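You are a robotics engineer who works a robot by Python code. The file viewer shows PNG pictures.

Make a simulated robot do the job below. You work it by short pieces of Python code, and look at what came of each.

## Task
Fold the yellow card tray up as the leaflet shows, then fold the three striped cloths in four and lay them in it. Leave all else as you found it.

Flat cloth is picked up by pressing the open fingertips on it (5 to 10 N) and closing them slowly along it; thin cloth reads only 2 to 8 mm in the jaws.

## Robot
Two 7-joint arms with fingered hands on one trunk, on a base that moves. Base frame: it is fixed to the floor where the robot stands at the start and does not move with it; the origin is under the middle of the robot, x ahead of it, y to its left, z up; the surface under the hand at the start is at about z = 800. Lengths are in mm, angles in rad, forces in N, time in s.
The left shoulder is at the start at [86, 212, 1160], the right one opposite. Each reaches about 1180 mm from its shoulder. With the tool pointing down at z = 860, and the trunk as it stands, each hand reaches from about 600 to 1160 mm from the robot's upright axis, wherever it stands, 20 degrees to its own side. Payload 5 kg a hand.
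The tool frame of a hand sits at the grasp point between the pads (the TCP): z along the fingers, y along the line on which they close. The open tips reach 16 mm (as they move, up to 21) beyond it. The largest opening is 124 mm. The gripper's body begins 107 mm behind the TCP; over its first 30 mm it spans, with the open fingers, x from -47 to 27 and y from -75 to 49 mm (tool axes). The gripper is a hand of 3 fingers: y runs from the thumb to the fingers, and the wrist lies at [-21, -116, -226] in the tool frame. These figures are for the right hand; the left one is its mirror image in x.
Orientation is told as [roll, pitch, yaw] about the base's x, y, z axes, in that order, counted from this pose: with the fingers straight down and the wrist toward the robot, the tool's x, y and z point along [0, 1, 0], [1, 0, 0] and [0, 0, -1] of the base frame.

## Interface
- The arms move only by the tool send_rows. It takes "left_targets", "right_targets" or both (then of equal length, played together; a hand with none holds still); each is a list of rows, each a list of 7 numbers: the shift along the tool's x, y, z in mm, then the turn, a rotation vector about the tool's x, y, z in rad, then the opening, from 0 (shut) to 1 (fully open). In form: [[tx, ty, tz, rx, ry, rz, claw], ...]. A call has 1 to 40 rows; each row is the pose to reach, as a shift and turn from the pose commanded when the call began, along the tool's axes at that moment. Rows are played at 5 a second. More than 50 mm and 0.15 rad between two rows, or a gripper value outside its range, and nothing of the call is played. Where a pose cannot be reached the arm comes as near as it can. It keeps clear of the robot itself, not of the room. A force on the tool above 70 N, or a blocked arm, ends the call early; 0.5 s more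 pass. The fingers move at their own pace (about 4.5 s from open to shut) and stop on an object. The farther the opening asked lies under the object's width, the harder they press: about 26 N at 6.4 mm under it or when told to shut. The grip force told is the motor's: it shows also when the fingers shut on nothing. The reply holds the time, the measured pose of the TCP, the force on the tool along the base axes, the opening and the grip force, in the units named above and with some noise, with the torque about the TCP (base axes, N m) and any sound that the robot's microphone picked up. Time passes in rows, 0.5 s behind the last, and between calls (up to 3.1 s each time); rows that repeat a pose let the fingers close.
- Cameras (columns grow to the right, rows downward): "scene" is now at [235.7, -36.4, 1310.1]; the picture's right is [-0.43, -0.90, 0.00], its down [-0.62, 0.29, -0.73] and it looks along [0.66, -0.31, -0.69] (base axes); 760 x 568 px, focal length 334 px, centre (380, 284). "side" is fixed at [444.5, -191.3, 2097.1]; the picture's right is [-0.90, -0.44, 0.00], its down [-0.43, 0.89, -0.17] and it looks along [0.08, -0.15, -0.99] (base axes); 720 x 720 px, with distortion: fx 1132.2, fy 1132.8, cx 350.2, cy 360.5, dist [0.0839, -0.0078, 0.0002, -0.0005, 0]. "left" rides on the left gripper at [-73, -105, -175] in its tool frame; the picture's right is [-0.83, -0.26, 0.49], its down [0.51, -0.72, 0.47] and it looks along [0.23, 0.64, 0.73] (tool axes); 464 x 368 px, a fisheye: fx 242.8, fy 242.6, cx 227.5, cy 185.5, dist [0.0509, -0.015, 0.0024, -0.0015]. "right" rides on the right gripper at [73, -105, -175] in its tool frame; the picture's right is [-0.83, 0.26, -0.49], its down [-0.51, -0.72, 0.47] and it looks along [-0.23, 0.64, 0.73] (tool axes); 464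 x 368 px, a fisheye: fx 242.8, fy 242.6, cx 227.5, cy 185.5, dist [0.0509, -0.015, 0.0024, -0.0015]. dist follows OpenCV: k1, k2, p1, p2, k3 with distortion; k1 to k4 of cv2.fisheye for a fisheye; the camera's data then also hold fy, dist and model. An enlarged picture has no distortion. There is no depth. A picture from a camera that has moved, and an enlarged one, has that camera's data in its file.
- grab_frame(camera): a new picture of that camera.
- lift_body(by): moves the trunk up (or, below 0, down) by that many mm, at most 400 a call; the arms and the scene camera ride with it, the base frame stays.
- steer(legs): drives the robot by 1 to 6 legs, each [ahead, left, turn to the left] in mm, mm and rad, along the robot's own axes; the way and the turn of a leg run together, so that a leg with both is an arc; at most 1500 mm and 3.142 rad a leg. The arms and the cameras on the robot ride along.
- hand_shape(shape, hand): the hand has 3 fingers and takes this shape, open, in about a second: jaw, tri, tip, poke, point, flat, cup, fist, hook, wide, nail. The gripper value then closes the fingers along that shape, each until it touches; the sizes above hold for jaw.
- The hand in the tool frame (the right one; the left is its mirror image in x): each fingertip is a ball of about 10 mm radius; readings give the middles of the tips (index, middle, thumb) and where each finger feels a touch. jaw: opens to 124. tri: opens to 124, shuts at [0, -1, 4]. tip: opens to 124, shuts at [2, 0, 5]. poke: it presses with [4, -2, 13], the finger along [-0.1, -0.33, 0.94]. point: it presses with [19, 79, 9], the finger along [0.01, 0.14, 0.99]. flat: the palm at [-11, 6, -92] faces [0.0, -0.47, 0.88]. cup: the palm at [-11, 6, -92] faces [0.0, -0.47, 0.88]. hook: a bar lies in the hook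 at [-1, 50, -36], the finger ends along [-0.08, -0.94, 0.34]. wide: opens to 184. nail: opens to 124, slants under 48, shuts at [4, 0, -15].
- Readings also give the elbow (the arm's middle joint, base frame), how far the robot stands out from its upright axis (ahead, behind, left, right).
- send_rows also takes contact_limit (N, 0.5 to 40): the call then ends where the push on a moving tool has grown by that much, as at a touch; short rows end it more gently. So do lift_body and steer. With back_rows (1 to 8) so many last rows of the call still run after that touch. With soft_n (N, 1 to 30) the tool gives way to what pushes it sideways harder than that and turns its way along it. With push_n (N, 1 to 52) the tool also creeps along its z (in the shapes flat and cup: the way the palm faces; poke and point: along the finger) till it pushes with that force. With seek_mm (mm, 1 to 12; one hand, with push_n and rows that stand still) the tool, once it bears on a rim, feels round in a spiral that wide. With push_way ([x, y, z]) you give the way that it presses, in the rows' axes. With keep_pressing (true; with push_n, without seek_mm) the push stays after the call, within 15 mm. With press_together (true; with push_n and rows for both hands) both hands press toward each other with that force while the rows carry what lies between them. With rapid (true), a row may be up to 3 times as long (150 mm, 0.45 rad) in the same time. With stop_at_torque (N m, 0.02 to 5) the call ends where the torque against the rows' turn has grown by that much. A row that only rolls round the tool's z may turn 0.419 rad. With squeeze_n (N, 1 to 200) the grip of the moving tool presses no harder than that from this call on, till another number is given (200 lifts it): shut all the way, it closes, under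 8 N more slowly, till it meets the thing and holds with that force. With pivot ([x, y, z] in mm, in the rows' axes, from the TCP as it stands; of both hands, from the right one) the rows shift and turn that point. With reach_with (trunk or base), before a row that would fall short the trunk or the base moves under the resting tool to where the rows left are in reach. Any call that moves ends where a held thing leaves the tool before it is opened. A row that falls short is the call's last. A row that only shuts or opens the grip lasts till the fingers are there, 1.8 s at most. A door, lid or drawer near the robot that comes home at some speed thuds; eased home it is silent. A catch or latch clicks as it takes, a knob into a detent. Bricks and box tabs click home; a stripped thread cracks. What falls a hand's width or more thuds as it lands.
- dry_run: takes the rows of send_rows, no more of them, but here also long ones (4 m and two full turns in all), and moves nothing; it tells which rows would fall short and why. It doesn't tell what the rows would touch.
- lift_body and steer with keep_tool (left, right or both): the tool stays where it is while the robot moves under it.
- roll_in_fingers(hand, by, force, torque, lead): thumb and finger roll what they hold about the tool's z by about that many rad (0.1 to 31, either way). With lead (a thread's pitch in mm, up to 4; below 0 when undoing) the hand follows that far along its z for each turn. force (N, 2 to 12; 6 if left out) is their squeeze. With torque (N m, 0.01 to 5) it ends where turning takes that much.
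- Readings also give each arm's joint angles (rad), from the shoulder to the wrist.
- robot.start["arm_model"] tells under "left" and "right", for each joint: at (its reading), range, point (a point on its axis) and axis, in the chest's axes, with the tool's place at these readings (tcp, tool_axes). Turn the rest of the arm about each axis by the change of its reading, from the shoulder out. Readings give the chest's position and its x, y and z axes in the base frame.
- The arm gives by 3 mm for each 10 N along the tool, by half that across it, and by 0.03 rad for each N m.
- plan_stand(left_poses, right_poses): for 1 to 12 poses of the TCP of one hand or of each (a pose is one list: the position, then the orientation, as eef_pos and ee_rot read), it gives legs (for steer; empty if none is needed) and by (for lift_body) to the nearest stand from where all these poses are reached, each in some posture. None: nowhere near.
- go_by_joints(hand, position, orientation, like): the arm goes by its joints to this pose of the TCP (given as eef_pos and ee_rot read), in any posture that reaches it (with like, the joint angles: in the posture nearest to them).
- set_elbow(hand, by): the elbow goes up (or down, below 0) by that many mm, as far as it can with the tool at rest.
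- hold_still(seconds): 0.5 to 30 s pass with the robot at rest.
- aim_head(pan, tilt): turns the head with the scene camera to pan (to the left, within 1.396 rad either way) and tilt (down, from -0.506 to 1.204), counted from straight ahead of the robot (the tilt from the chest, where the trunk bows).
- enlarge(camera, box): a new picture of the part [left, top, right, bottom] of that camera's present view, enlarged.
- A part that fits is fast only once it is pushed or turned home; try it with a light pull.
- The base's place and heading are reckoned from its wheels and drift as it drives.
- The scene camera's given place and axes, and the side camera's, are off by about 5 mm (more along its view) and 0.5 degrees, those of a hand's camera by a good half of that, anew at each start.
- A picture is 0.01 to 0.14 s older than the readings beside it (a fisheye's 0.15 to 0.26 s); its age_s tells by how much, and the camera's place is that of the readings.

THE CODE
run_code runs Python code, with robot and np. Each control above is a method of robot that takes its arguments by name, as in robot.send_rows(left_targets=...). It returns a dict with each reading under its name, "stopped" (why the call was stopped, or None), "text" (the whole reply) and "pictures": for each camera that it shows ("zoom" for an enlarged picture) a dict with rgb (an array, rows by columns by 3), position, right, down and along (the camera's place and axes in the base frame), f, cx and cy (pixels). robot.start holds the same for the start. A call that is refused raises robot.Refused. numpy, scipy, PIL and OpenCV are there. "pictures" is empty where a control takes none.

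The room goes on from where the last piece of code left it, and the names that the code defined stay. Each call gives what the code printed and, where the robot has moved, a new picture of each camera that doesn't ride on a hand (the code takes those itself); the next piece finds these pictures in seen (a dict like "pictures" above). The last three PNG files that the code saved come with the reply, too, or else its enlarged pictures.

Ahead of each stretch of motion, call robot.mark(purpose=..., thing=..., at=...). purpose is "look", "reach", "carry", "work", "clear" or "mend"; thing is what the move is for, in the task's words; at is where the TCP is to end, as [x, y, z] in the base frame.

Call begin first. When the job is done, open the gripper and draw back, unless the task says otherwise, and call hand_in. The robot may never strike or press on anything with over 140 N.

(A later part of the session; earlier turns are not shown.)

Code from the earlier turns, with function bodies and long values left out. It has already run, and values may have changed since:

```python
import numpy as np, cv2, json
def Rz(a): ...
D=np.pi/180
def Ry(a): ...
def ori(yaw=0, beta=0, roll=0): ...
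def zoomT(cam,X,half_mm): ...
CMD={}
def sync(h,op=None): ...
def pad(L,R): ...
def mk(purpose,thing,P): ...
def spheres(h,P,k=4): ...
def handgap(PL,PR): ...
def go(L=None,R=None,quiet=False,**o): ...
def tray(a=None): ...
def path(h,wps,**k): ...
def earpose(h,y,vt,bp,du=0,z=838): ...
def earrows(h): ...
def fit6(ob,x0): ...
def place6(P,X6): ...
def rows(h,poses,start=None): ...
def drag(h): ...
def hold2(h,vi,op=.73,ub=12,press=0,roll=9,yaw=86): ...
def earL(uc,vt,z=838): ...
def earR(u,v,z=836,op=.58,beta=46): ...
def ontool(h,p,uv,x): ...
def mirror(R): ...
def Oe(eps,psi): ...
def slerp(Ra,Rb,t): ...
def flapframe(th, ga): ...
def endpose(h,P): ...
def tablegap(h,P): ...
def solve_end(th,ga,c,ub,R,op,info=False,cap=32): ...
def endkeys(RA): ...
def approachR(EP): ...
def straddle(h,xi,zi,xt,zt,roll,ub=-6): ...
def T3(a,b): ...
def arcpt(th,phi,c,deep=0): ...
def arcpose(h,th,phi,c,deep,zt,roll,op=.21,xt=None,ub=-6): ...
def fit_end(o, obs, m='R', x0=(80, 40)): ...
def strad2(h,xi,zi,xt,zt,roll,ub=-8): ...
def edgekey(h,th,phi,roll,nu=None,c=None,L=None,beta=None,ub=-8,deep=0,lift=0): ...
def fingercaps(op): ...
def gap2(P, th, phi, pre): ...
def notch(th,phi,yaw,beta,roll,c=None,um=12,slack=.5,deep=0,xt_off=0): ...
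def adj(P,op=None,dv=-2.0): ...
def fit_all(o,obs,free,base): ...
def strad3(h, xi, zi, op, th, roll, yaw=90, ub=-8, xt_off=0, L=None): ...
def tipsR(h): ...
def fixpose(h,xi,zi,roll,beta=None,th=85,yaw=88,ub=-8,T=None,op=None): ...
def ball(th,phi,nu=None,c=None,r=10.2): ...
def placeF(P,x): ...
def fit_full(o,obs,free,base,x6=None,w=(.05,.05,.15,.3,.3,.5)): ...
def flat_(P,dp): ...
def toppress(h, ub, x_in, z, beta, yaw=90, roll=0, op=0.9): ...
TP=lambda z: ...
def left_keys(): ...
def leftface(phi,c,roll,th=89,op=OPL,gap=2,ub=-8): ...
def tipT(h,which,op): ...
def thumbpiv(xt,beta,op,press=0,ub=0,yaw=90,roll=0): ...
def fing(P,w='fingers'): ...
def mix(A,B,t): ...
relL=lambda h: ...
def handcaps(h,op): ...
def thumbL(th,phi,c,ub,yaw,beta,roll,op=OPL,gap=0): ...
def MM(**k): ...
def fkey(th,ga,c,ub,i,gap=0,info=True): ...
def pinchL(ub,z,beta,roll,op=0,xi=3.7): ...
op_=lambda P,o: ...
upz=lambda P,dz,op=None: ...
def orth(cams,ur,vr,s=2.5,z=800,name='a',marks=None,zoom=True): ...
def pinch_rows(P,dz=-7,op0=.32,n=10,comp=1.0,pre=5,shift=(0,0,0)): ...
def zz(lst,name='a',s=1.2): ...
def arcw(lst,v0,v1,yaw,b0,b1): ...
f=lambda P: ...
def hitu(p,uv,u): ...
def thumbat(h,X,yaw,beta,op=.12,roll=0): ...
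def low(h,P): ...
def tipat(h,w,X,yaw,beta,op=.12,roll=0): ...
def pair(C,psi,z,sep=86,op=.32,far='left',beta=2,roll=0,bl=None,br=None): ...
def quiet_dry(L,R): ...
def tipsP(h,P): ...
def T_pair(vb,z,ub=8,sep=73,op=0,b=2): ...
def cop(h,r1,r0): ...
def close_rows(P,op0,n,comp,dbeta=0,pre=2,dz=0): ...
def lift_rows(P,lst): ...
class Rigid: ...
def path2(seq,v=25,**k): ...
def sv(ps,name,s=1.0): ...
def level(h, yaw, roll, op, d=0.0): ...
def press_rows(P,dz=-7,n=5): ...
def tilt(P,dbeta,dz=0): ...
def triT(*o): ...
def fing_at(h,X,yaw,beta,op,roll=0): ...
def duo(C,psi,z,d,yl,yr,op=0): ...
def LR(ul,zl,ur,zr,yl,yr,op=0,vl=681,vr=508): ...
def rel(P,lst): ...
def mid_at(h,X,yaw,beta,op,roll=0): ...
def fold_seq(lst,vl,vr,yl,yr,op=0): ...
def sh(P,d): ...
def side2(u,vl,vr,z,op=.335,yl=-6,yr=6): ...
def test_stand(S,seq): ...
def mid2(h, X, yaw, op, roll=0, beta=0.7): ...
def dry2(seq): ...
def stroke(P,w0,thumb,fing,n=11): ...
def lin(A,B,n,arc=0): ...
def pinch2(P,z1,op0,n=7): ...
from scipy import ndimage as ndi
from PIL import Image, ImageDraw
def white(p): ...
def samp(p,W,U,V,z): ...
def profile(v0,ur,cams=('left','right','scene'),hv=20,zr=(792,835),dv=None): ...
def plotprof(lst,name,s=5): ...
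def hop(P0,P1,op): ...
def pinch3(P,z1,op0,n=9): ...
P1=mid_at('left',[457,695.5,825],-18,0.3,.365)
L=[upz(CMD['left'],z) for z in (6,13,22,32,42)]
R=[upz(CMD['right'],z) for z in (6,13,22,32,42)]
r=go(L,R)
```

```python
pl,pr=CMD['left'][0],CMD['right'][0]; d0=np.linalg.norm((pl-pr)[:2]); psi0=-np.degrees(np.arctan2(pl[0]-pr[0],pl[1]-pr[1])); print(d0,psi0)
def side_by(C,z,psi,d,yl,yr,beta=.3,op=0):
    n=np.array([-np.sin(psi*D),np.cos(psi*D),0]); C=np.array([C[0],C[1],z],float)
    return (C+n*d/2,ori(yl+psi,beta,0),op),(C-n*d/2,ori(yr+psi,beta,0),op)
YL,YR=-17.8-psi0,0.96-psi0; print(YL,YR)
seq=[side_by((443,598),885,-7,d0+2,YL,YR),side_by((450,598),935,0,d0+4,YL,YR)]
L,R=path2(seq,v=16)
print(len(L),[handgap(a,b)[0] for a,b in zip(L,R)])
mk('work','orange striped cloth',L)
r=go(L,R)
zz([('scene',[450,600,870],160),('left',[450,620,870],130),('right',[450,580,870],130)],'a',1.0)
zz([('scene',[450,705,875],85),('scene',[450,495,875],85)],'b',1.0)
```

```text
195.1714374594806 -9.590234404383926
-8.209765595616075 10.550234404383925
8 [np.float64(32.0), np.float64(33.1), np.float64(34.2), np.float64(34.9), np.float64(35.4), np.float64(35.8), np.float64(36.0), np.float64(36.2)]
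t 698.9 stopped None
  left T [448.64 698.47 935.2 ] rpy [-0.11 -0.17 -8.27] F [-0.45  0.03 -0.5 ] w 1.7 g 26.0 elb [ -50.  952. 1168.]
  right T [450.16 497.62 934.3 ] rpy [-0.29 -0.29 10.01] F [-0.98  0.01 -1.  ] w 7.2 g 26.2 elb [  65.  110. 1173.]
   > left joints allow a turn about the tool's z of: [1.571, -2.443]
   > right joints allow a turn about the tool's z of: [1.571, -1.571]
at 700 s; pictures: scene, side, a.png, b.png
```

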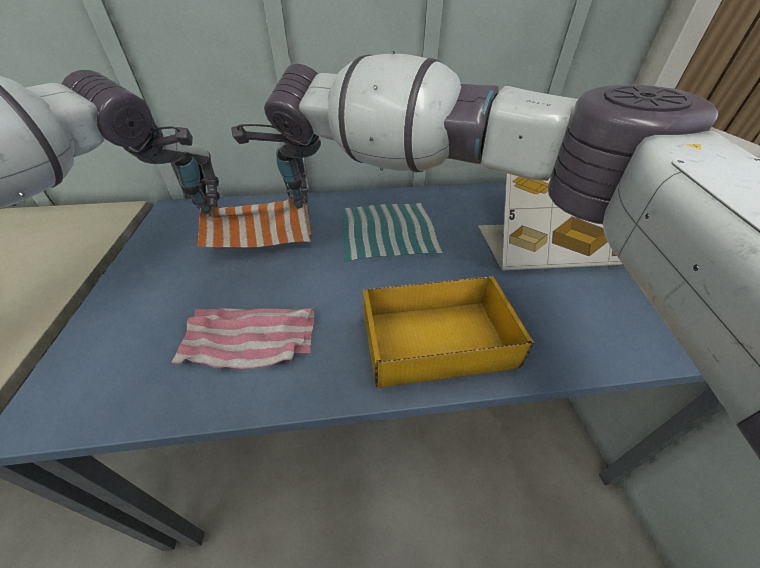

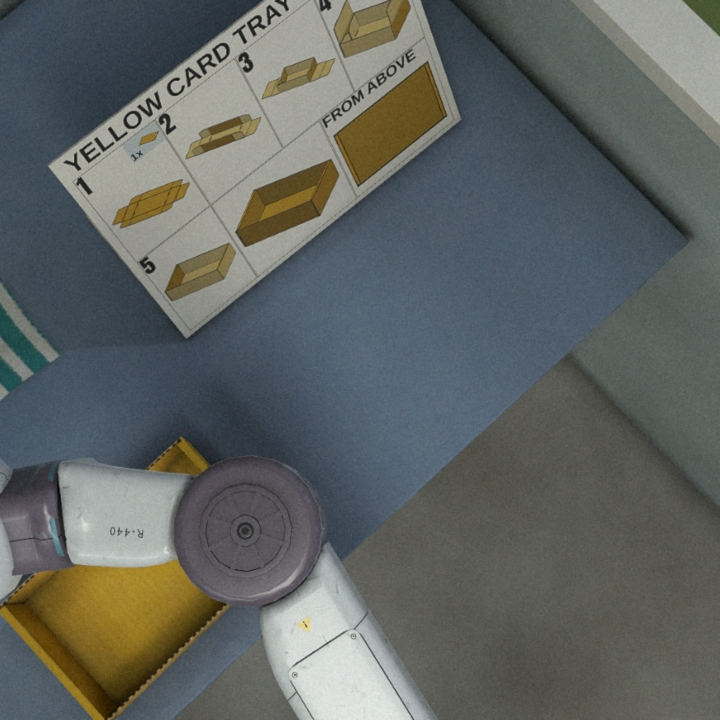

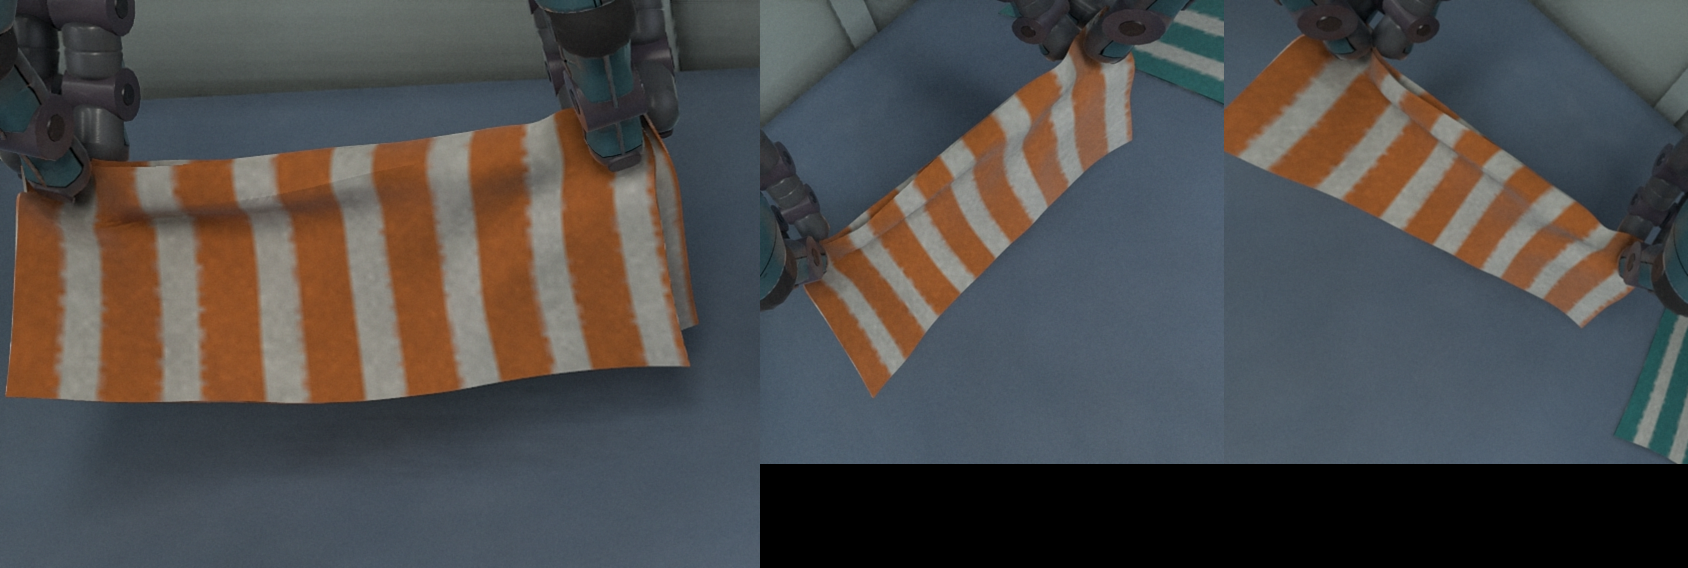

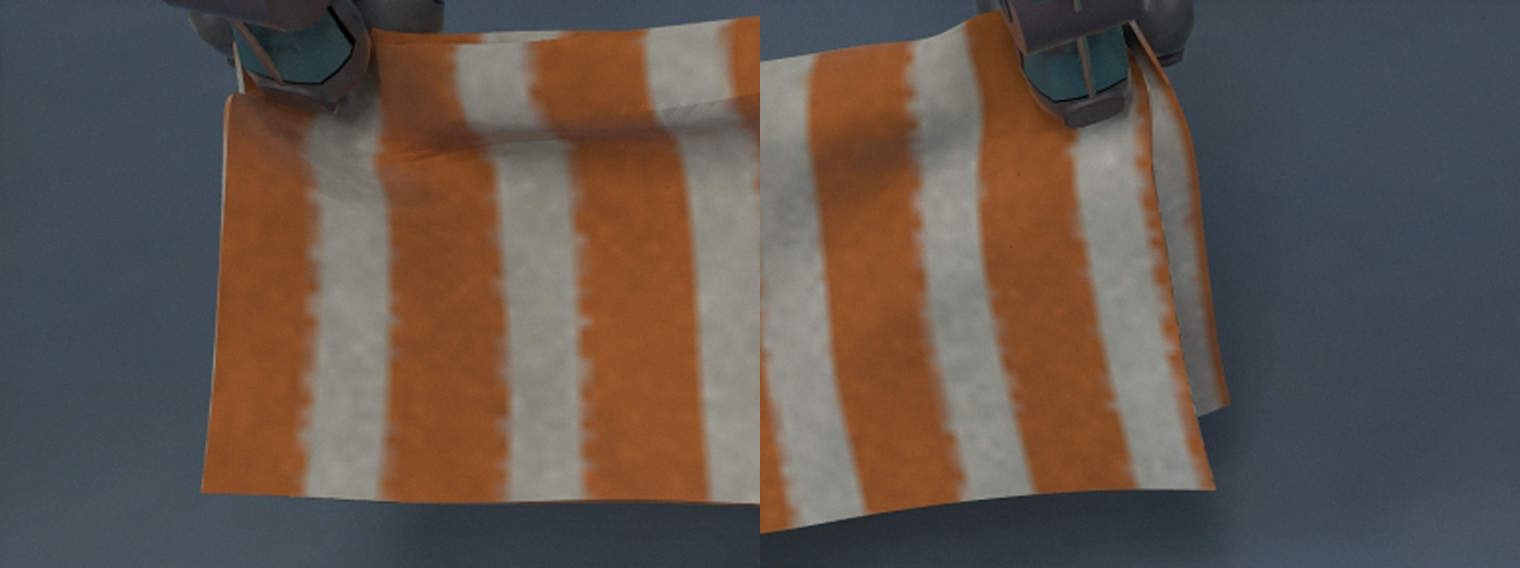

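```python
a=zoomT('scene',[450,600,870],160); b=zoomT('left',[450,620,870],130); c=zoomT('right',[450,580,870],130)
print(triT((a,(7,396)),(b,(874-760,398))), triT((a,(690,366)),(b,(1132-760,140)),(c,(1581-1224,327))))
for be in (0,15,20,25):
    P=(np.array([350,500,822.]),ori(10,be,0),0); X,rr,N=spheres('right',P); i=(X[:,2]-rr).argmin(); print(be,(X[i,2]-rr[i]).round(1),N[i])
def lay1(u0,vc,d,yl,yr,zt,sg=-1,bend=20):
    l=zt-800
    pts=[(0,zt+14,0),(.15,zt-7,.1),(.48,800+l*.6,.45),(.83,834,.85),(1.03,823,1)]
    return [side_by((u0+sg*k*l,vc),z,0,d,yl,yr,.3-sg*bend*b) for k,z,b in pts]
seq=lay1(450,598,d0+4,YL,YR,908)
L,R=path2(seq,v=13)
print(len(L),[handgap(a,b)[0] for a,b in zip(L,R)],quiet_dry(L,R))
```

```text
(array([374.2, 717.5, 881.2]), [1.4, 1.4]) (array([428.4, 484.5, 836.4]), [0.5, 1.4, 1.3])
0 808.5 index2
15 806.3 thumb3
20 805.4 thumb3
25 804.6 thumb3
15 [np.float64(36.2), np.float64(36.2), np.float64(37.0), np.float64(38.3), np.float64(39.7), np.float64(41.5), np.float64(43.3), np.float64(45.2), np.float64(47.1), np.float64(49.1), np.float64(51.0), np.float64(52.7), np.float64(54.1), np.float64(55.0), np.float64(55.5)] every row is in reach
at 700 s; pictures: scene, side, 1880_zoom.png, 1882_zoom.png, 1884_zoom.png
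```

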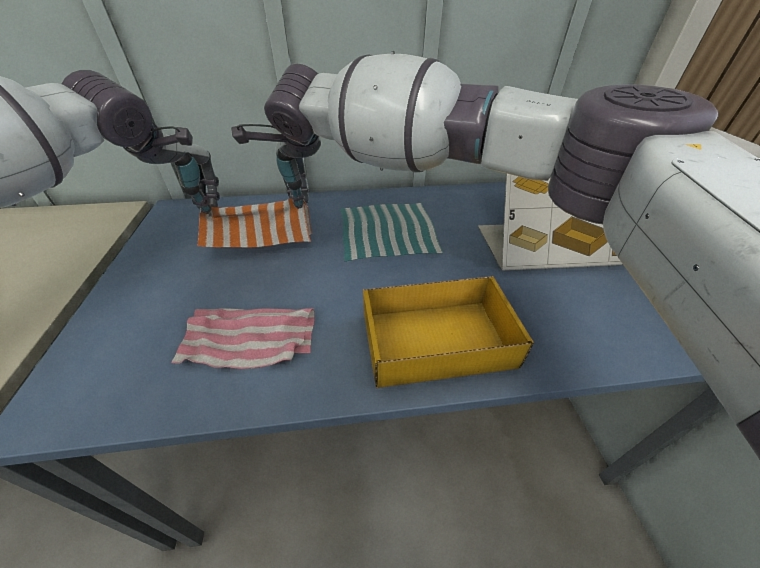

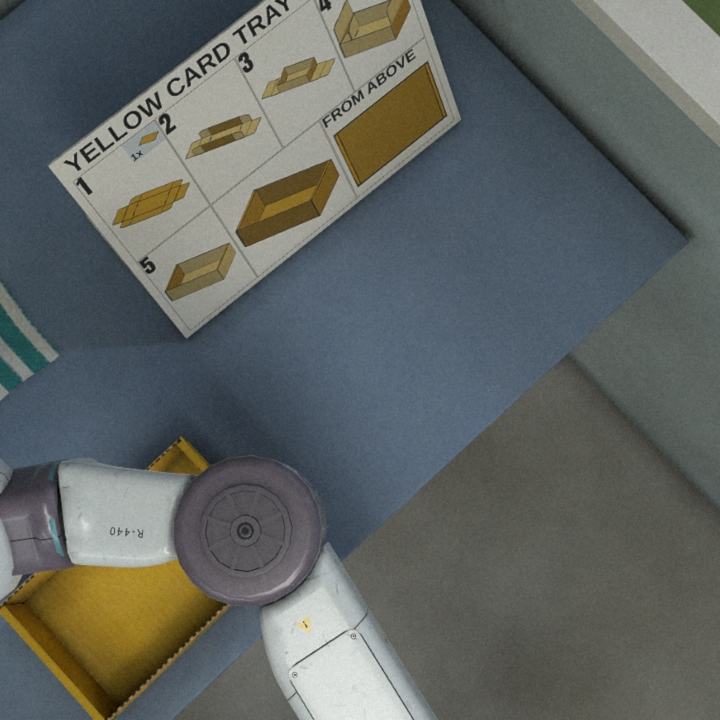

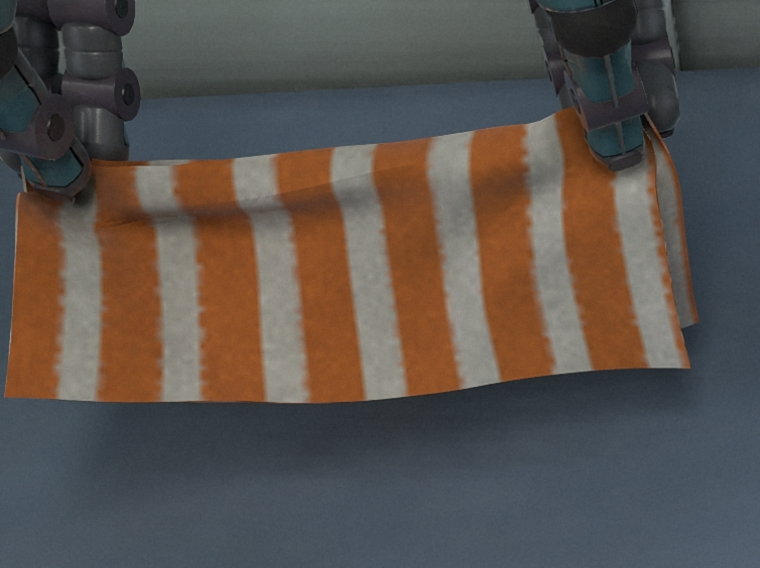

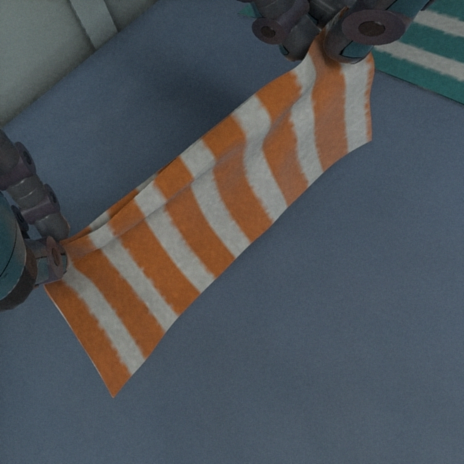

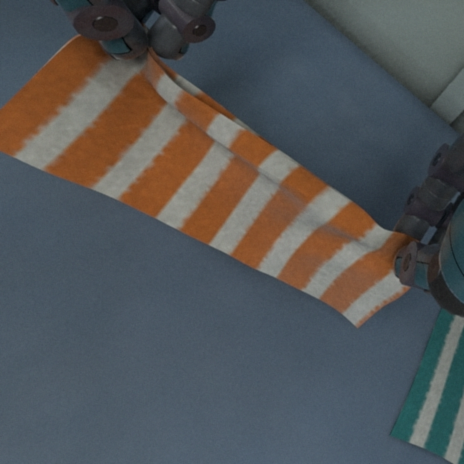

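```python
d1=d0+4
seqA=[side_by((385,598),942,0,d1,YL,YR,-10),side_by((322,598),928,0,d1,YL,YR,-22)]
def lay2(u0,vc,d,yl,yr,zt,b0=-22,b1=-22):
    l=zt-800
    pts=[(.13,zt-5,0),(.48,800+l*.62,.4),(.83,835,.8),(1.05,823,1)]
    return [side_by((u0+k*l,vc),z,0,d,yl,yr,b0+(b1-b0)*b) for k,z,b in pts]
def tilt_pair(S_):  # tilt about the fold line itself
    return S_
def side_by(C,z,psi,d,yl,yr,beta=.3,op=0):
    n=np.array([-np.sin(psi*D),np.cos(psi*D),0]); C=np.array([C[0],C[1],z],float)
    return (C+n*d/2,Rz(psi*D)@Ry(-(beta-.3)*D)@ori(yl,.3,0),op),(C-n*d/2,Rz(psi*D)@Ry(-(beta-.3)*D)@ori(yr,.3,0),op)
seqA=[side_by((385,598),942,0,d1,YL,YR,-10),side_by((322,598),928,0,d1,YL,YR,-22)]
seqB=lay2(322,598,d1,YL,YR,903)
print(dry2(seqA+seqB))
P=seqB[-1][1]; X,rr,N=spheres('right',P); i=(X[:,2]-rr).argmin(); print((X[i,2]-rr[i]).round(1),N[i])
L,R=path2(seqA,v=17); t=quiet_dry(L,R); print(t,len(L))
if t.startswith('every') and dry2(seqA+seqB).startswith('every'):
    mk('work','orange striped cloth',L)
    r=go(L,R)
    zz([('scene',[322,600,865],165),('left',[322,620,870],130),('right',[322,580,870],130)],'a',1.0)
    zz([('scene',[322,705,870],95),('scene',[322,495,870],95)],'b',1.0)
```

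```text
every row is in reach
804.4 middle1
every row is in reach 10
t 702.5 stopped None
  left T [321.56 698.12 928.4 ] rpy [-3.32 21.72 -9.24] F [-0.32 -0.03 -0.6 ] w 1.7 g 26.2 elb [ -71.  973. 1179.]
  right T [322.04 498.68 927.7 ] rpy [ 4.3  21.6  11.04] F [ 0.07  1.12 -0.9 ] w 7.2 g 25.8 elb [  59.   88. 1170.]
   > left joints allow a turn about the tool's z of: [1.92, -2.269]
   > right joints allow a turn about the tool's z of: [1.745, -1.92]
at 704 s; pictures: scene, side, a.png, b.png
```

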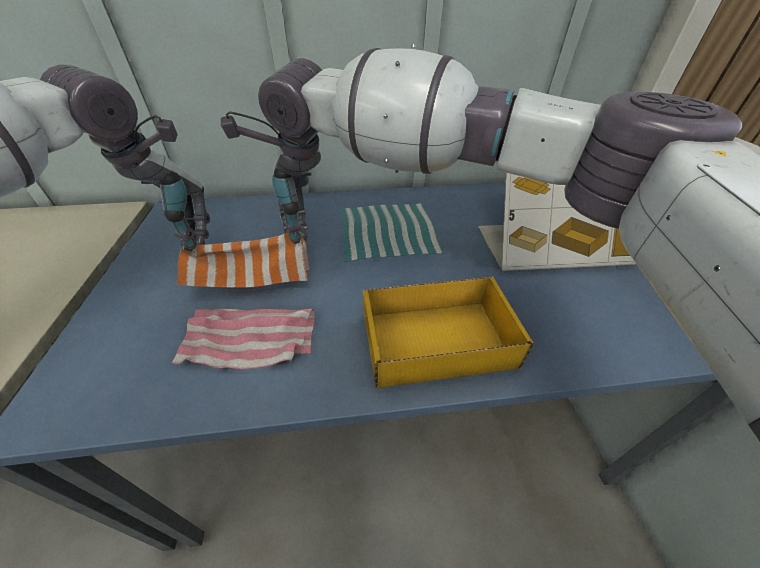

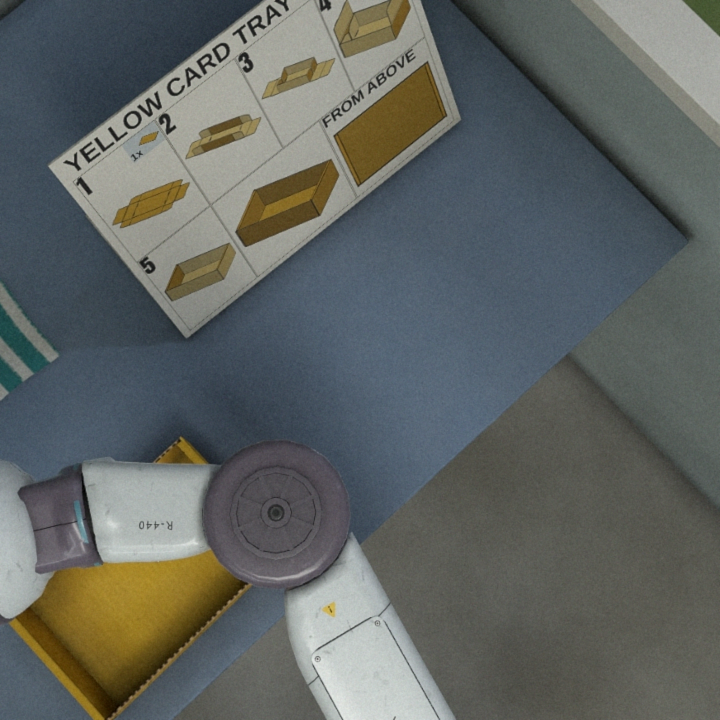

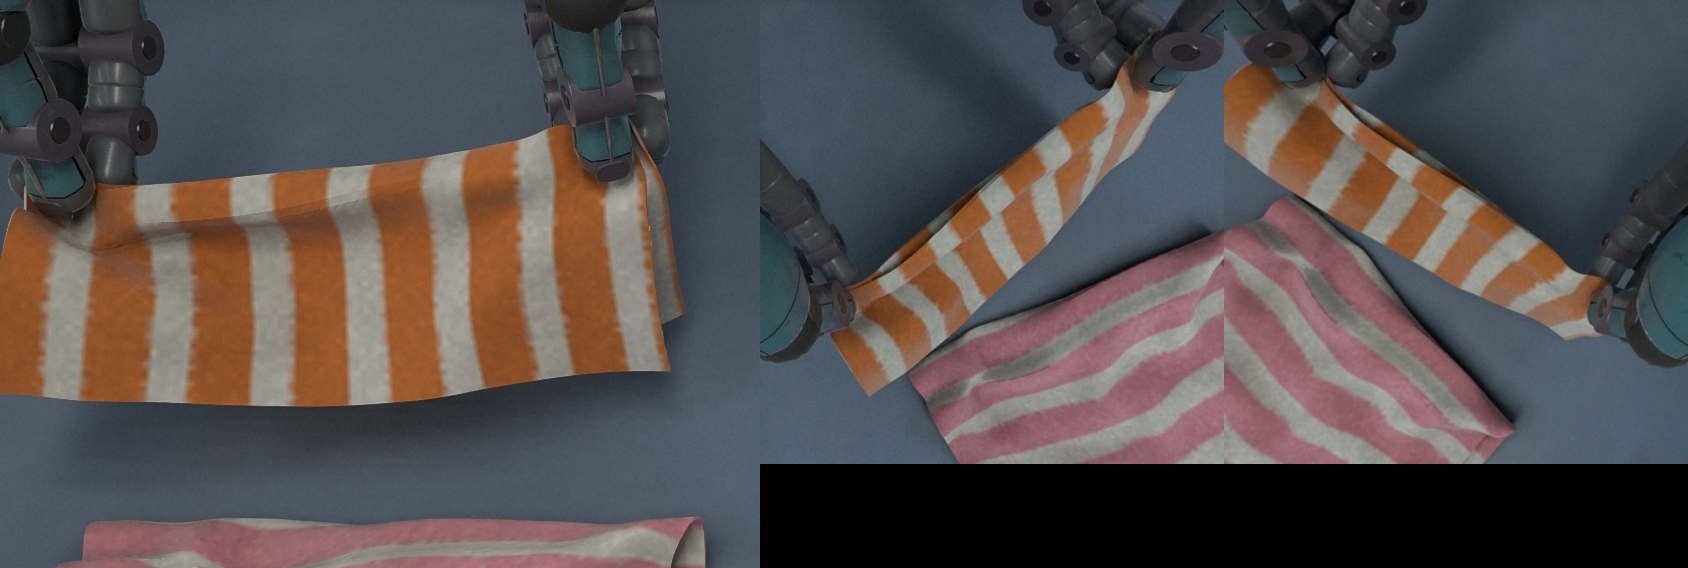

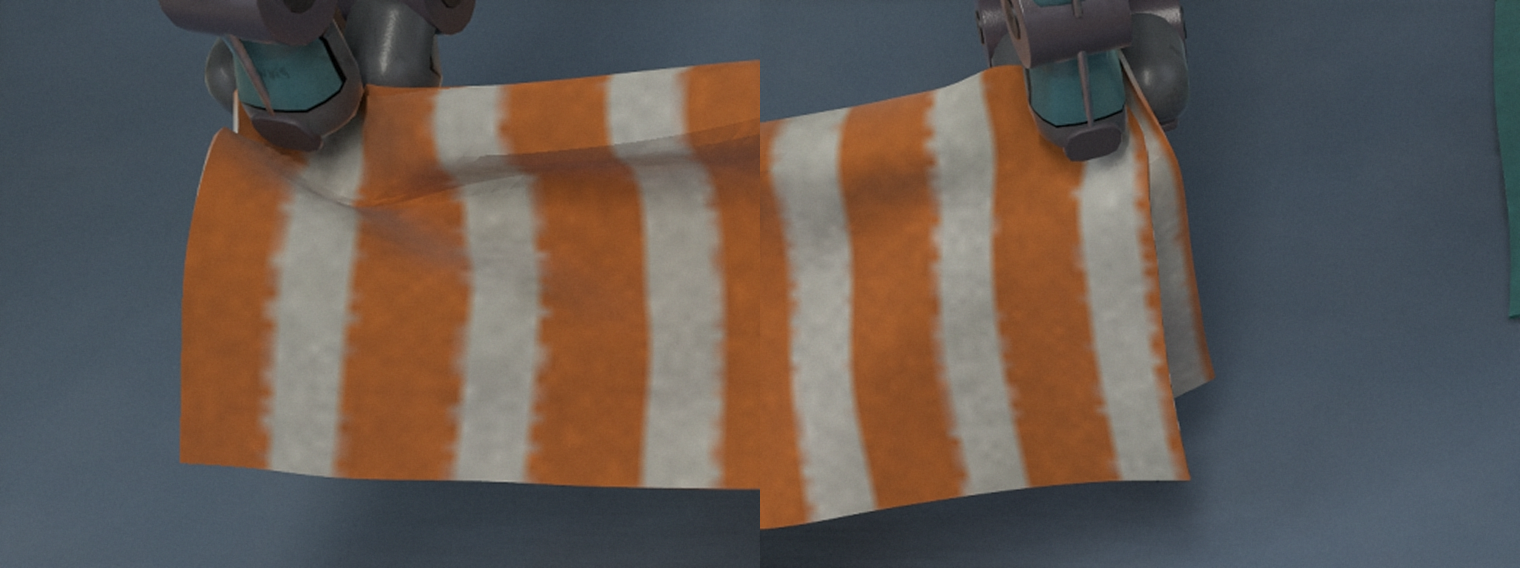

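```python
L,R=path2(seqB,v=12); print(len(L),quiet_dry(L,R))
mk('work','orange striped cloth',L)
r=go(L,R)
zz([('scene',[385,600,810],165),('left',[390,620,810],130),('right',[390,580,810],130)],'a',1.0)
orth(['scene','left','right'],(290,480),(455,755),s=2.0,z=803,name='b')
```

```text
15 every row is in reach
t 707.1 stopped None
  left T [429.87 697.84 823.5 ] rpy [-3.32 21.72 -9.24] F [-0.26  0.11  0.2 ] w 1.7 g 26.5 elb [  -2.  888. 1126.]
  right T [430.57 498.17 823.  ] rpy [ 4.3  21.72 11.16] F [-0.5   0.66 -0.8 ] w 7.2 g 25.7 elb [  71.  177. 1110.]
   > left joints allow a turn about the tool's z of: [0.873, -1.571]
   > right joints allow a turn about the tool's z of: [1.047, -0.873]
at 710 s; pictures: scene, side, a.png, b.png
```

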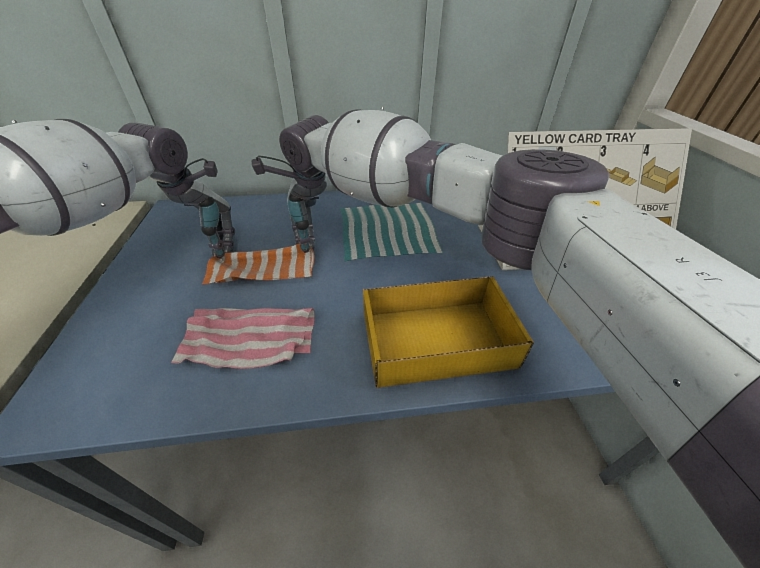

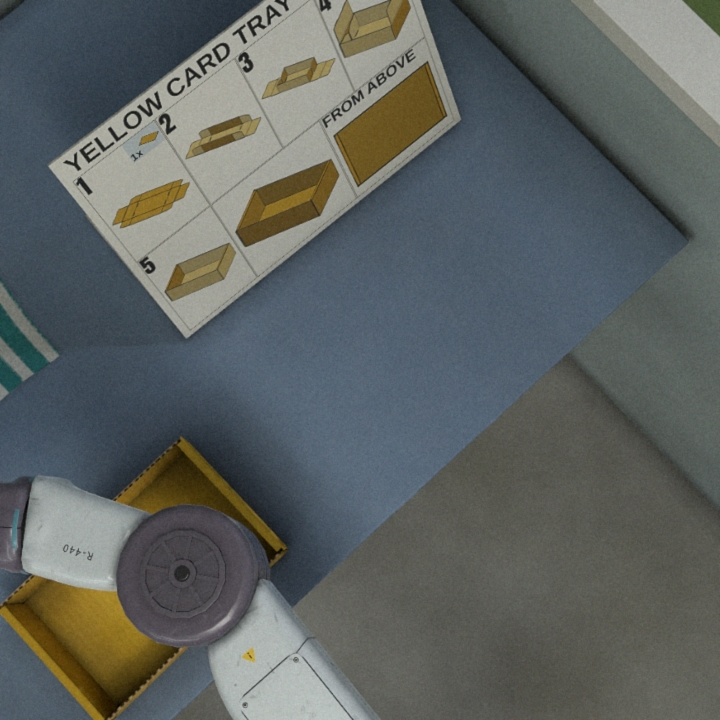

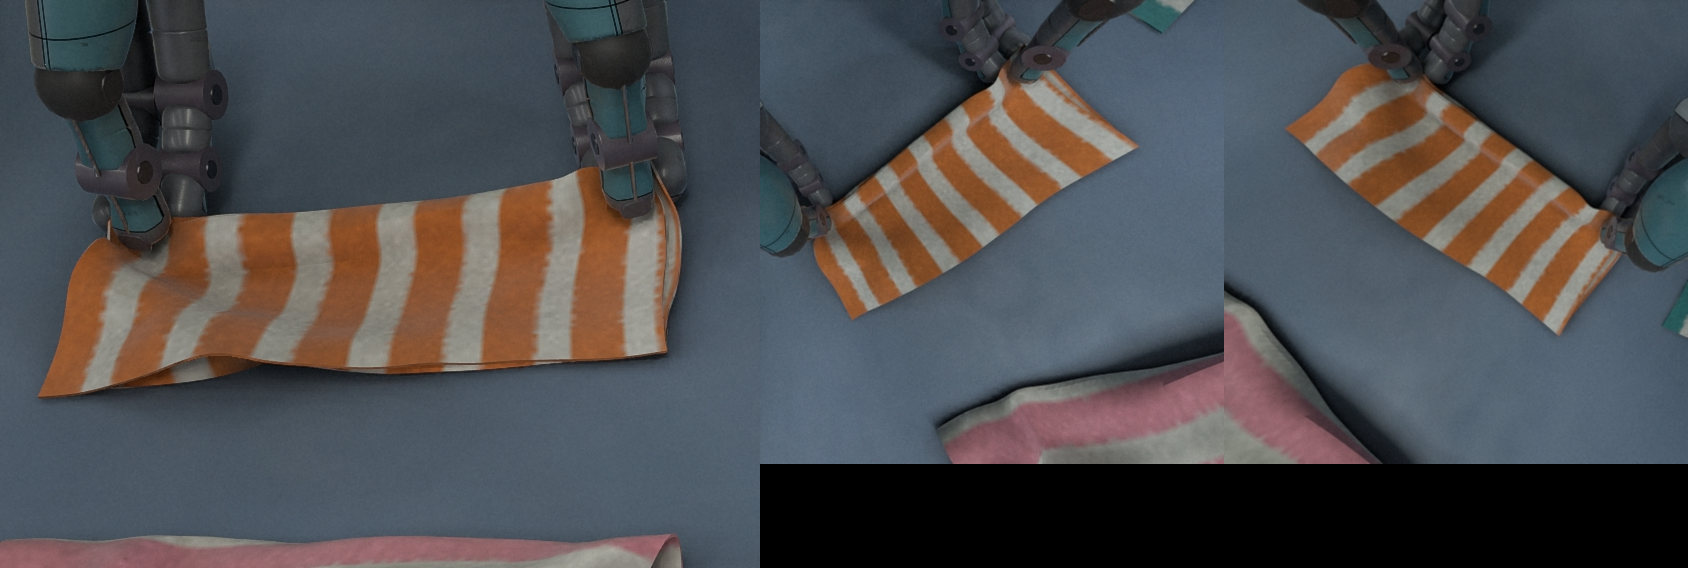

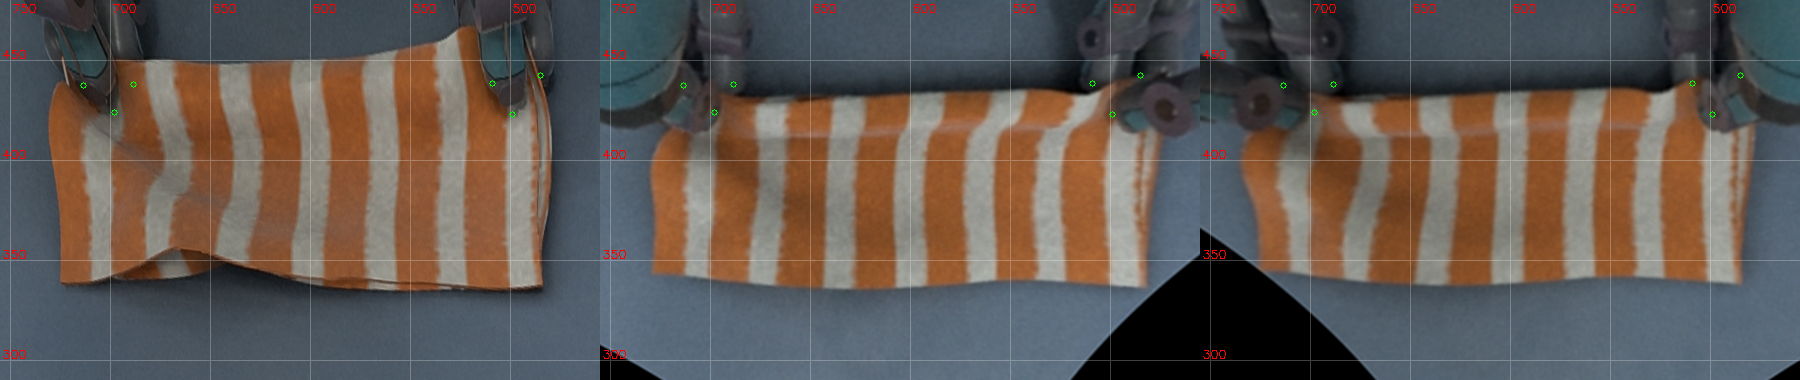

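```python
def release1(h,P,yaw,lst):
    t0=P[0]+P[1]@tipT(h,'thumb',.05); out=[]
    for du,dz,op,be in lst:
        R_=Ry(-(be-.3)*D)@ori(yaw,.3,0); y=ori(yaw,0,0)[:,1]
        out.append((t0+y*du+[0,0,dz]-R_@tipT(h,'thumb',op),R_,op))
    return out
lst=[(0,0,.09,-21),(0,1,.16,-18),(1,2,.23,-14),(3,4,.29,-10),(4,9,.34,-6),(4,20,.38,-3),(0,36,.41,0)]
L=release1('left',CMD['left'],YL,lst); R=release1('right',CMD['right'],YR,lst)
print([tipsP('right',p)[1][2] for p in R])
L+=path('left',[(np.array([440,665,885.]),ori(-38,.4,-.5),.42)],v=22,start=L[-1]); R+=path('right',[(np.array([400,505,885.]),ori(42,.4,-.5),.42)],v=22,start=R[-1])
L,R=pad(L,R); print(len(L),[handgap(a,b)[0] for a,b in zip(L,R)],quiet_dry(L,R))
mk('clear','orange striped cloth',L)
r=go(L,R)
zz([('scene',[385,600,810],165),('left',[390,600,810],140),('right',[390,600,810],140)],'a',1.0)
orth(['scene','left','right'],(290,480),(455,755),s=2.0,z=803,name='b')
```

```text
[np.float64(811.8), np.float64(811.8), np.float64(813.6), np.float64(817.9), np.float64(826.3), np.float64(840.4), np.float64(860.0)]
14 [np.float64(35.4), np.float64(34.0), np.float64(32.3), np.float64(30.4), np.float64(29.1), np.float64(28.3), np.float64(29.0), np.float64(37.3), np.float64(54.0), np.float64(76.4), np.float64(91.7), np.float64(80.5), np.float64(73.0), np.float64(69.7)] every row is in reach
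t 713.5 stopped None
  left T [439.7  665.94 885.4 ] rpy [ -0.69  -0.69 -37.95] F [-0.2   0.46 -0.4 ] w 51.0 g 0.1 elb [ -42.  942. 1130.]
  right T [400.06 504.93 885.8 ] rpy [-0.46 -0.4  41.75] F [-1.55 -0.44 -0.1 ] w 51.0 g 0.0 elb [  54.   65. 1142.]
   > left joints allow a turn about the tool's z of: [1.222, -2.967]
   > right joints allow a turn about the tool's z of: [2.618, -1.396]
at 713 s; pictures: scene, side, a.png, b.png
```

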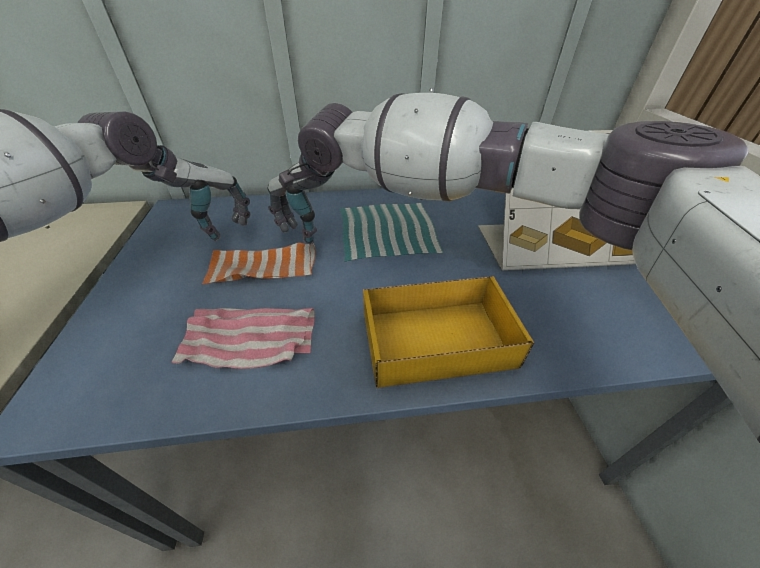

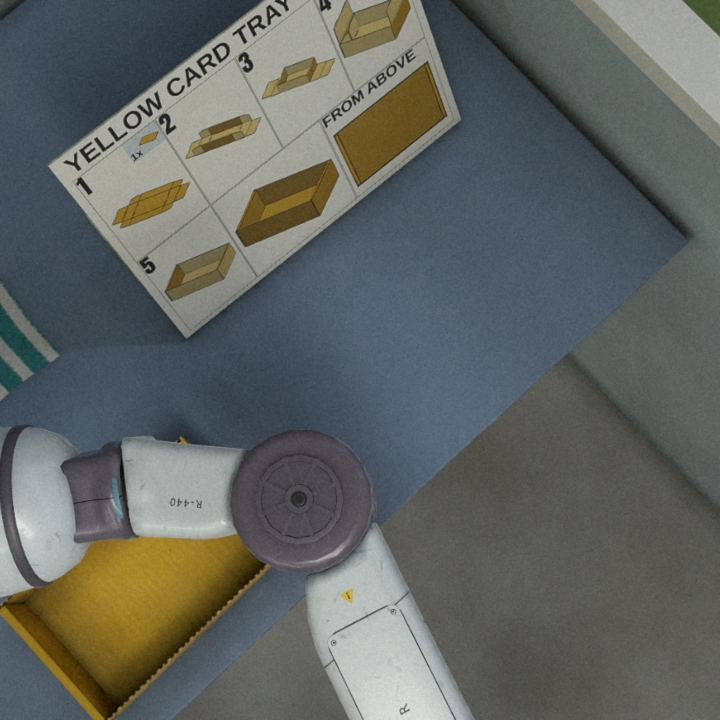

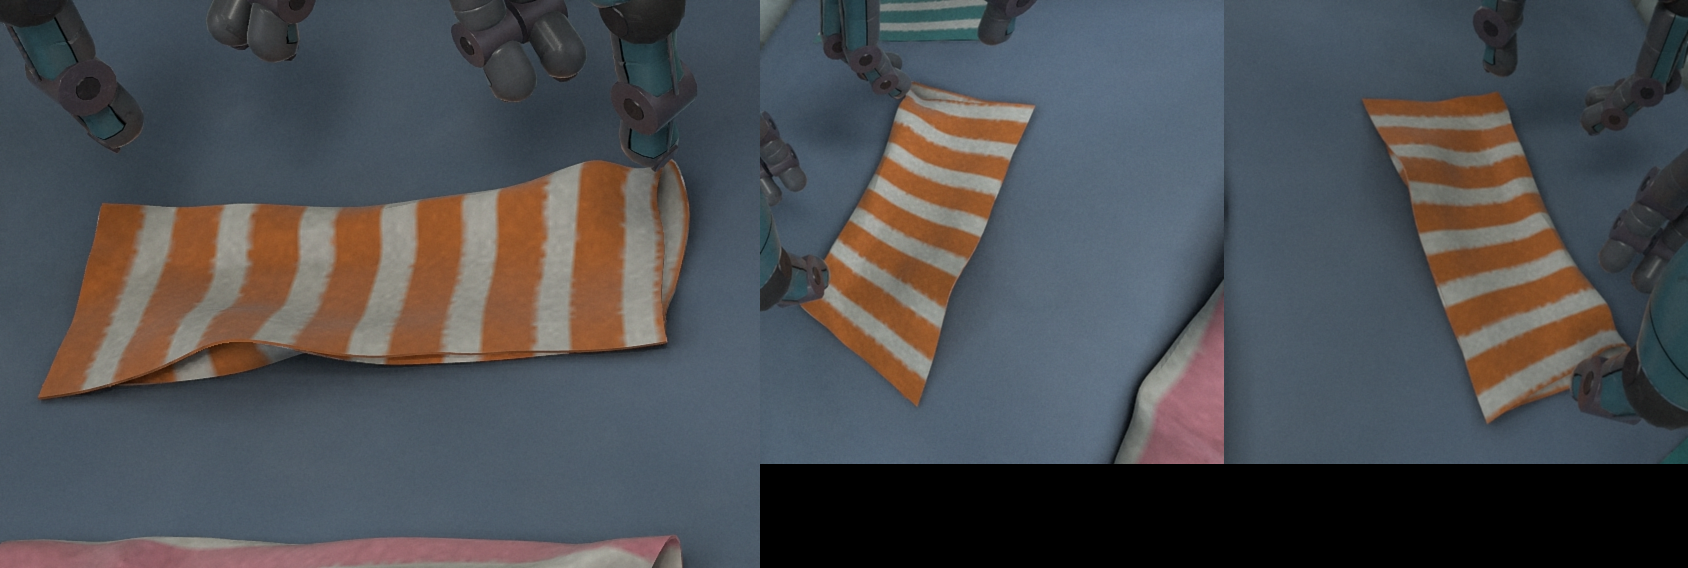

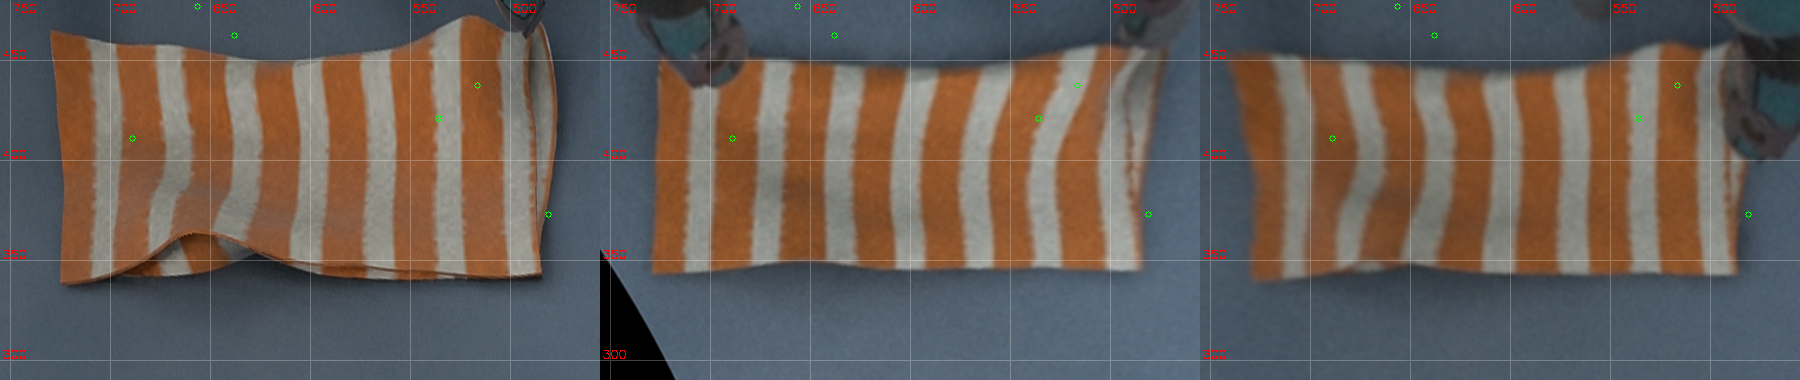

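```python
def zmap(ur,vr,cams=('left','right'),zr=(792,845),win=(7,19)):
    us=np.arange(ur[0],ur[1],1.); vs=np.arange(vr[0],vr[1],1.); U,V=np.meshgrid(us,vs,indexing='ij')
    ps={c:zoomT(c,[np.mean(ur),np.mean(vr),810],max(ur[1]-ur[0],vr[1]-vr[0])*.6) for c in cams}; Ws={c:white(ps[c]) for c in cams}
    zs=np.arange(zr[0],zr[1],.5); cost=[]
    for z in zs:
        S=[np.nan_to_num(samp(ps[c],Ws[c],U,V,z),nan=.5) for c in cams]
        S=[np.clip((s-.35)/.4,0,1) for s in S]
        cost.append(ndi.uniform_filter((S[0]-S[1])**2,win))
    return us,vs,zs[np.argmin(cost,0)]
us,vs,Z=zmap((335,465),(475,740))
for u in (352,370,390,410,430,440):
    print(u,[int(np.median(Z[int(u-335)-2:int(u-335)+3,int(v-475)-2:int(v-475)+3]))-800 for v in range(502,720,18)])
print(list(range(502,720,18)))
im=cv2.applyColorMap(np.clip((Z[::-1,::-1]-796)*7,0,255).astype(np.uint8),cv2.COLORMAP_JET)[...,::-1]
Image.fromarray(cv2.resize(im,None,fx=4,fy=4,interpolation=cv2.INTER_NEAREST)).save('a.png')
zz([('scene',[400,490,812],60),('scene',[400,720,812],60),('right',[420,720,812],60)],'b',0.9)
```

```text
352 [3, 3, 2, 5, 7, 9, 10, 14, 17, 14, 41, 5, 2]
370 [3, 3, 2, 5, 5, 42, 41, 7, 11, 43, 40, 3, 3]
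390 [1, 2, 0, 2, 1, 1, 1, 2, 2, 43, 44, 3, 2]
410 [3, 6, 4, 4, 3, 2, 2, 1, 2, 1, 2, 2, 5]
430 [44, 22, 20, 18, 39, 39, 39, 13, 14, 41, 43, 40, 42]
440 [42, 44, 34, 31, 31, 20, 21, 21, 27, 26, 28, 27, 44]
[502, 520, 538, 556, 574, 592, 610, 628, 646, 664, 682, 700, 718]
at 713 s; pictures: a.png, b.png
```

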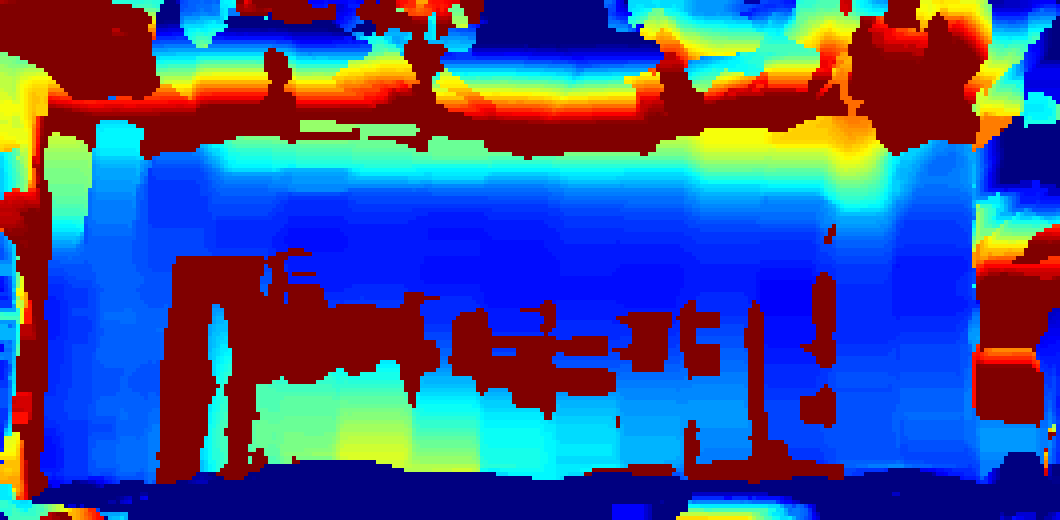

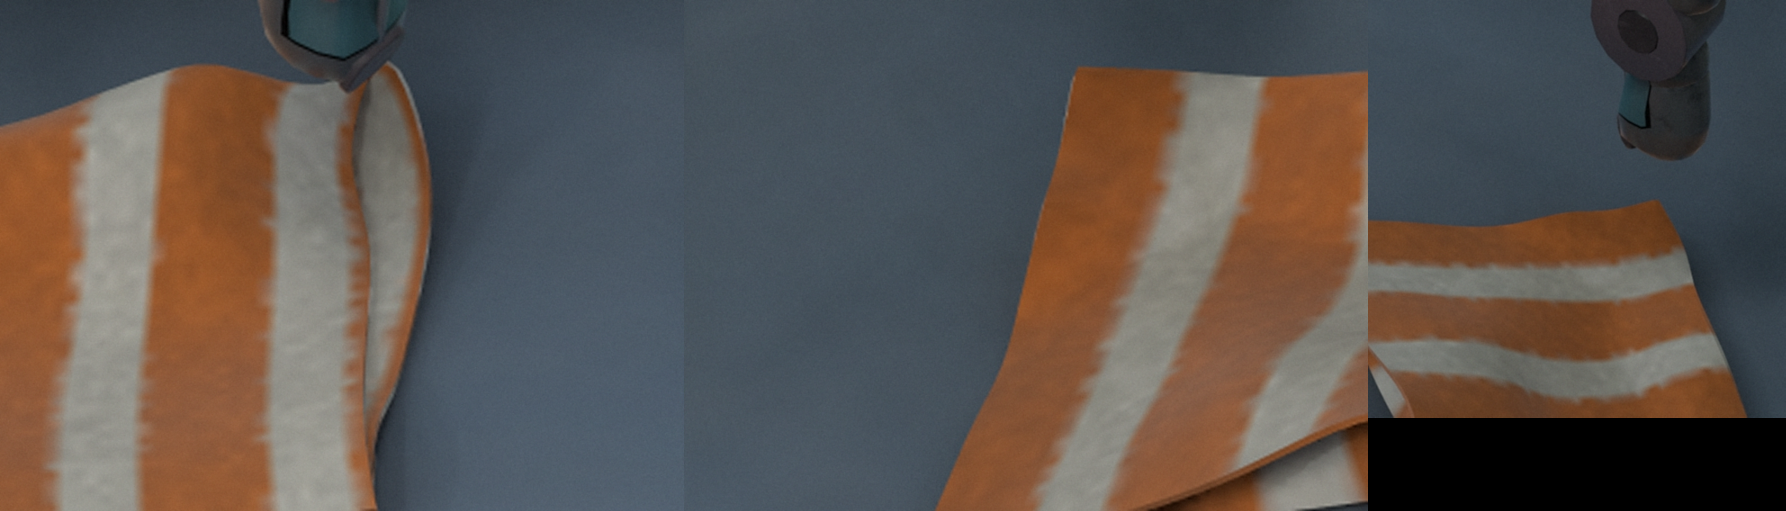

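```python
P1=mid_at('left',[394,596,824],-90,0.8,.335)
print(tipsP('left',P1))
PRpark=(np.array([430,215,945.]),ori(8,.4,0),.335)
L=path('left',[(np.array([412,628,868.]),ori(-72,.7,0),.36),P1],v=17)
R=path('right',[(np.array([405,400,925.]),ori(30,.4,0),.38),PRpark],v=30)
L,R=pad(L,R); print(len(L),[handgap(a,b)[0] for a,b in zip(L,R)],quiet_dry(L,R))
mk('reach','orange striped cloth',L)
FREE=go(L,R)
orth(['scene','left'],(290,480),(455,755),s=2.6,z=802,name='b')
```

```text
[array([385.3, 565.1, 823.8]), array([409.5, 564.8, 823.8]), array([394. , 627. , 824.2])]
12 [np.float64(75.3), np.float64(88.3), np.float64(108.0), np.float64(130.1), np.float64(152.7), np.float64(172.4), np.float64(192.7), np.float64(213.6), np.float64(235.5), np.float64(260.5), np.float64(281.9), np.float64(294.4)] every row is in reach
t 716.3 stopped None
  left T [393.75 595.31 829.6 ] rpy [  0.11  -1.15 -89.86] F [ 0.13 -0.05 -0.3 ] w 41.5 g 0.1 elb [   0.  871. 1078.]
  right T [428.7  214.64 945.3 ] rpy [-0.06 -0.23  7.72] F [-0.8   0.09 -0.4 ] w 43.2 g 0.0 elb [ -33.  -95. 1179.]
   > left joints allow a turn about the tool's z of: [1.222, -4.189]
   > right joints allow a turn about the tool's z of: [2.618, -2.094]
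at 716 s; pictures: scene, side, b.png
```

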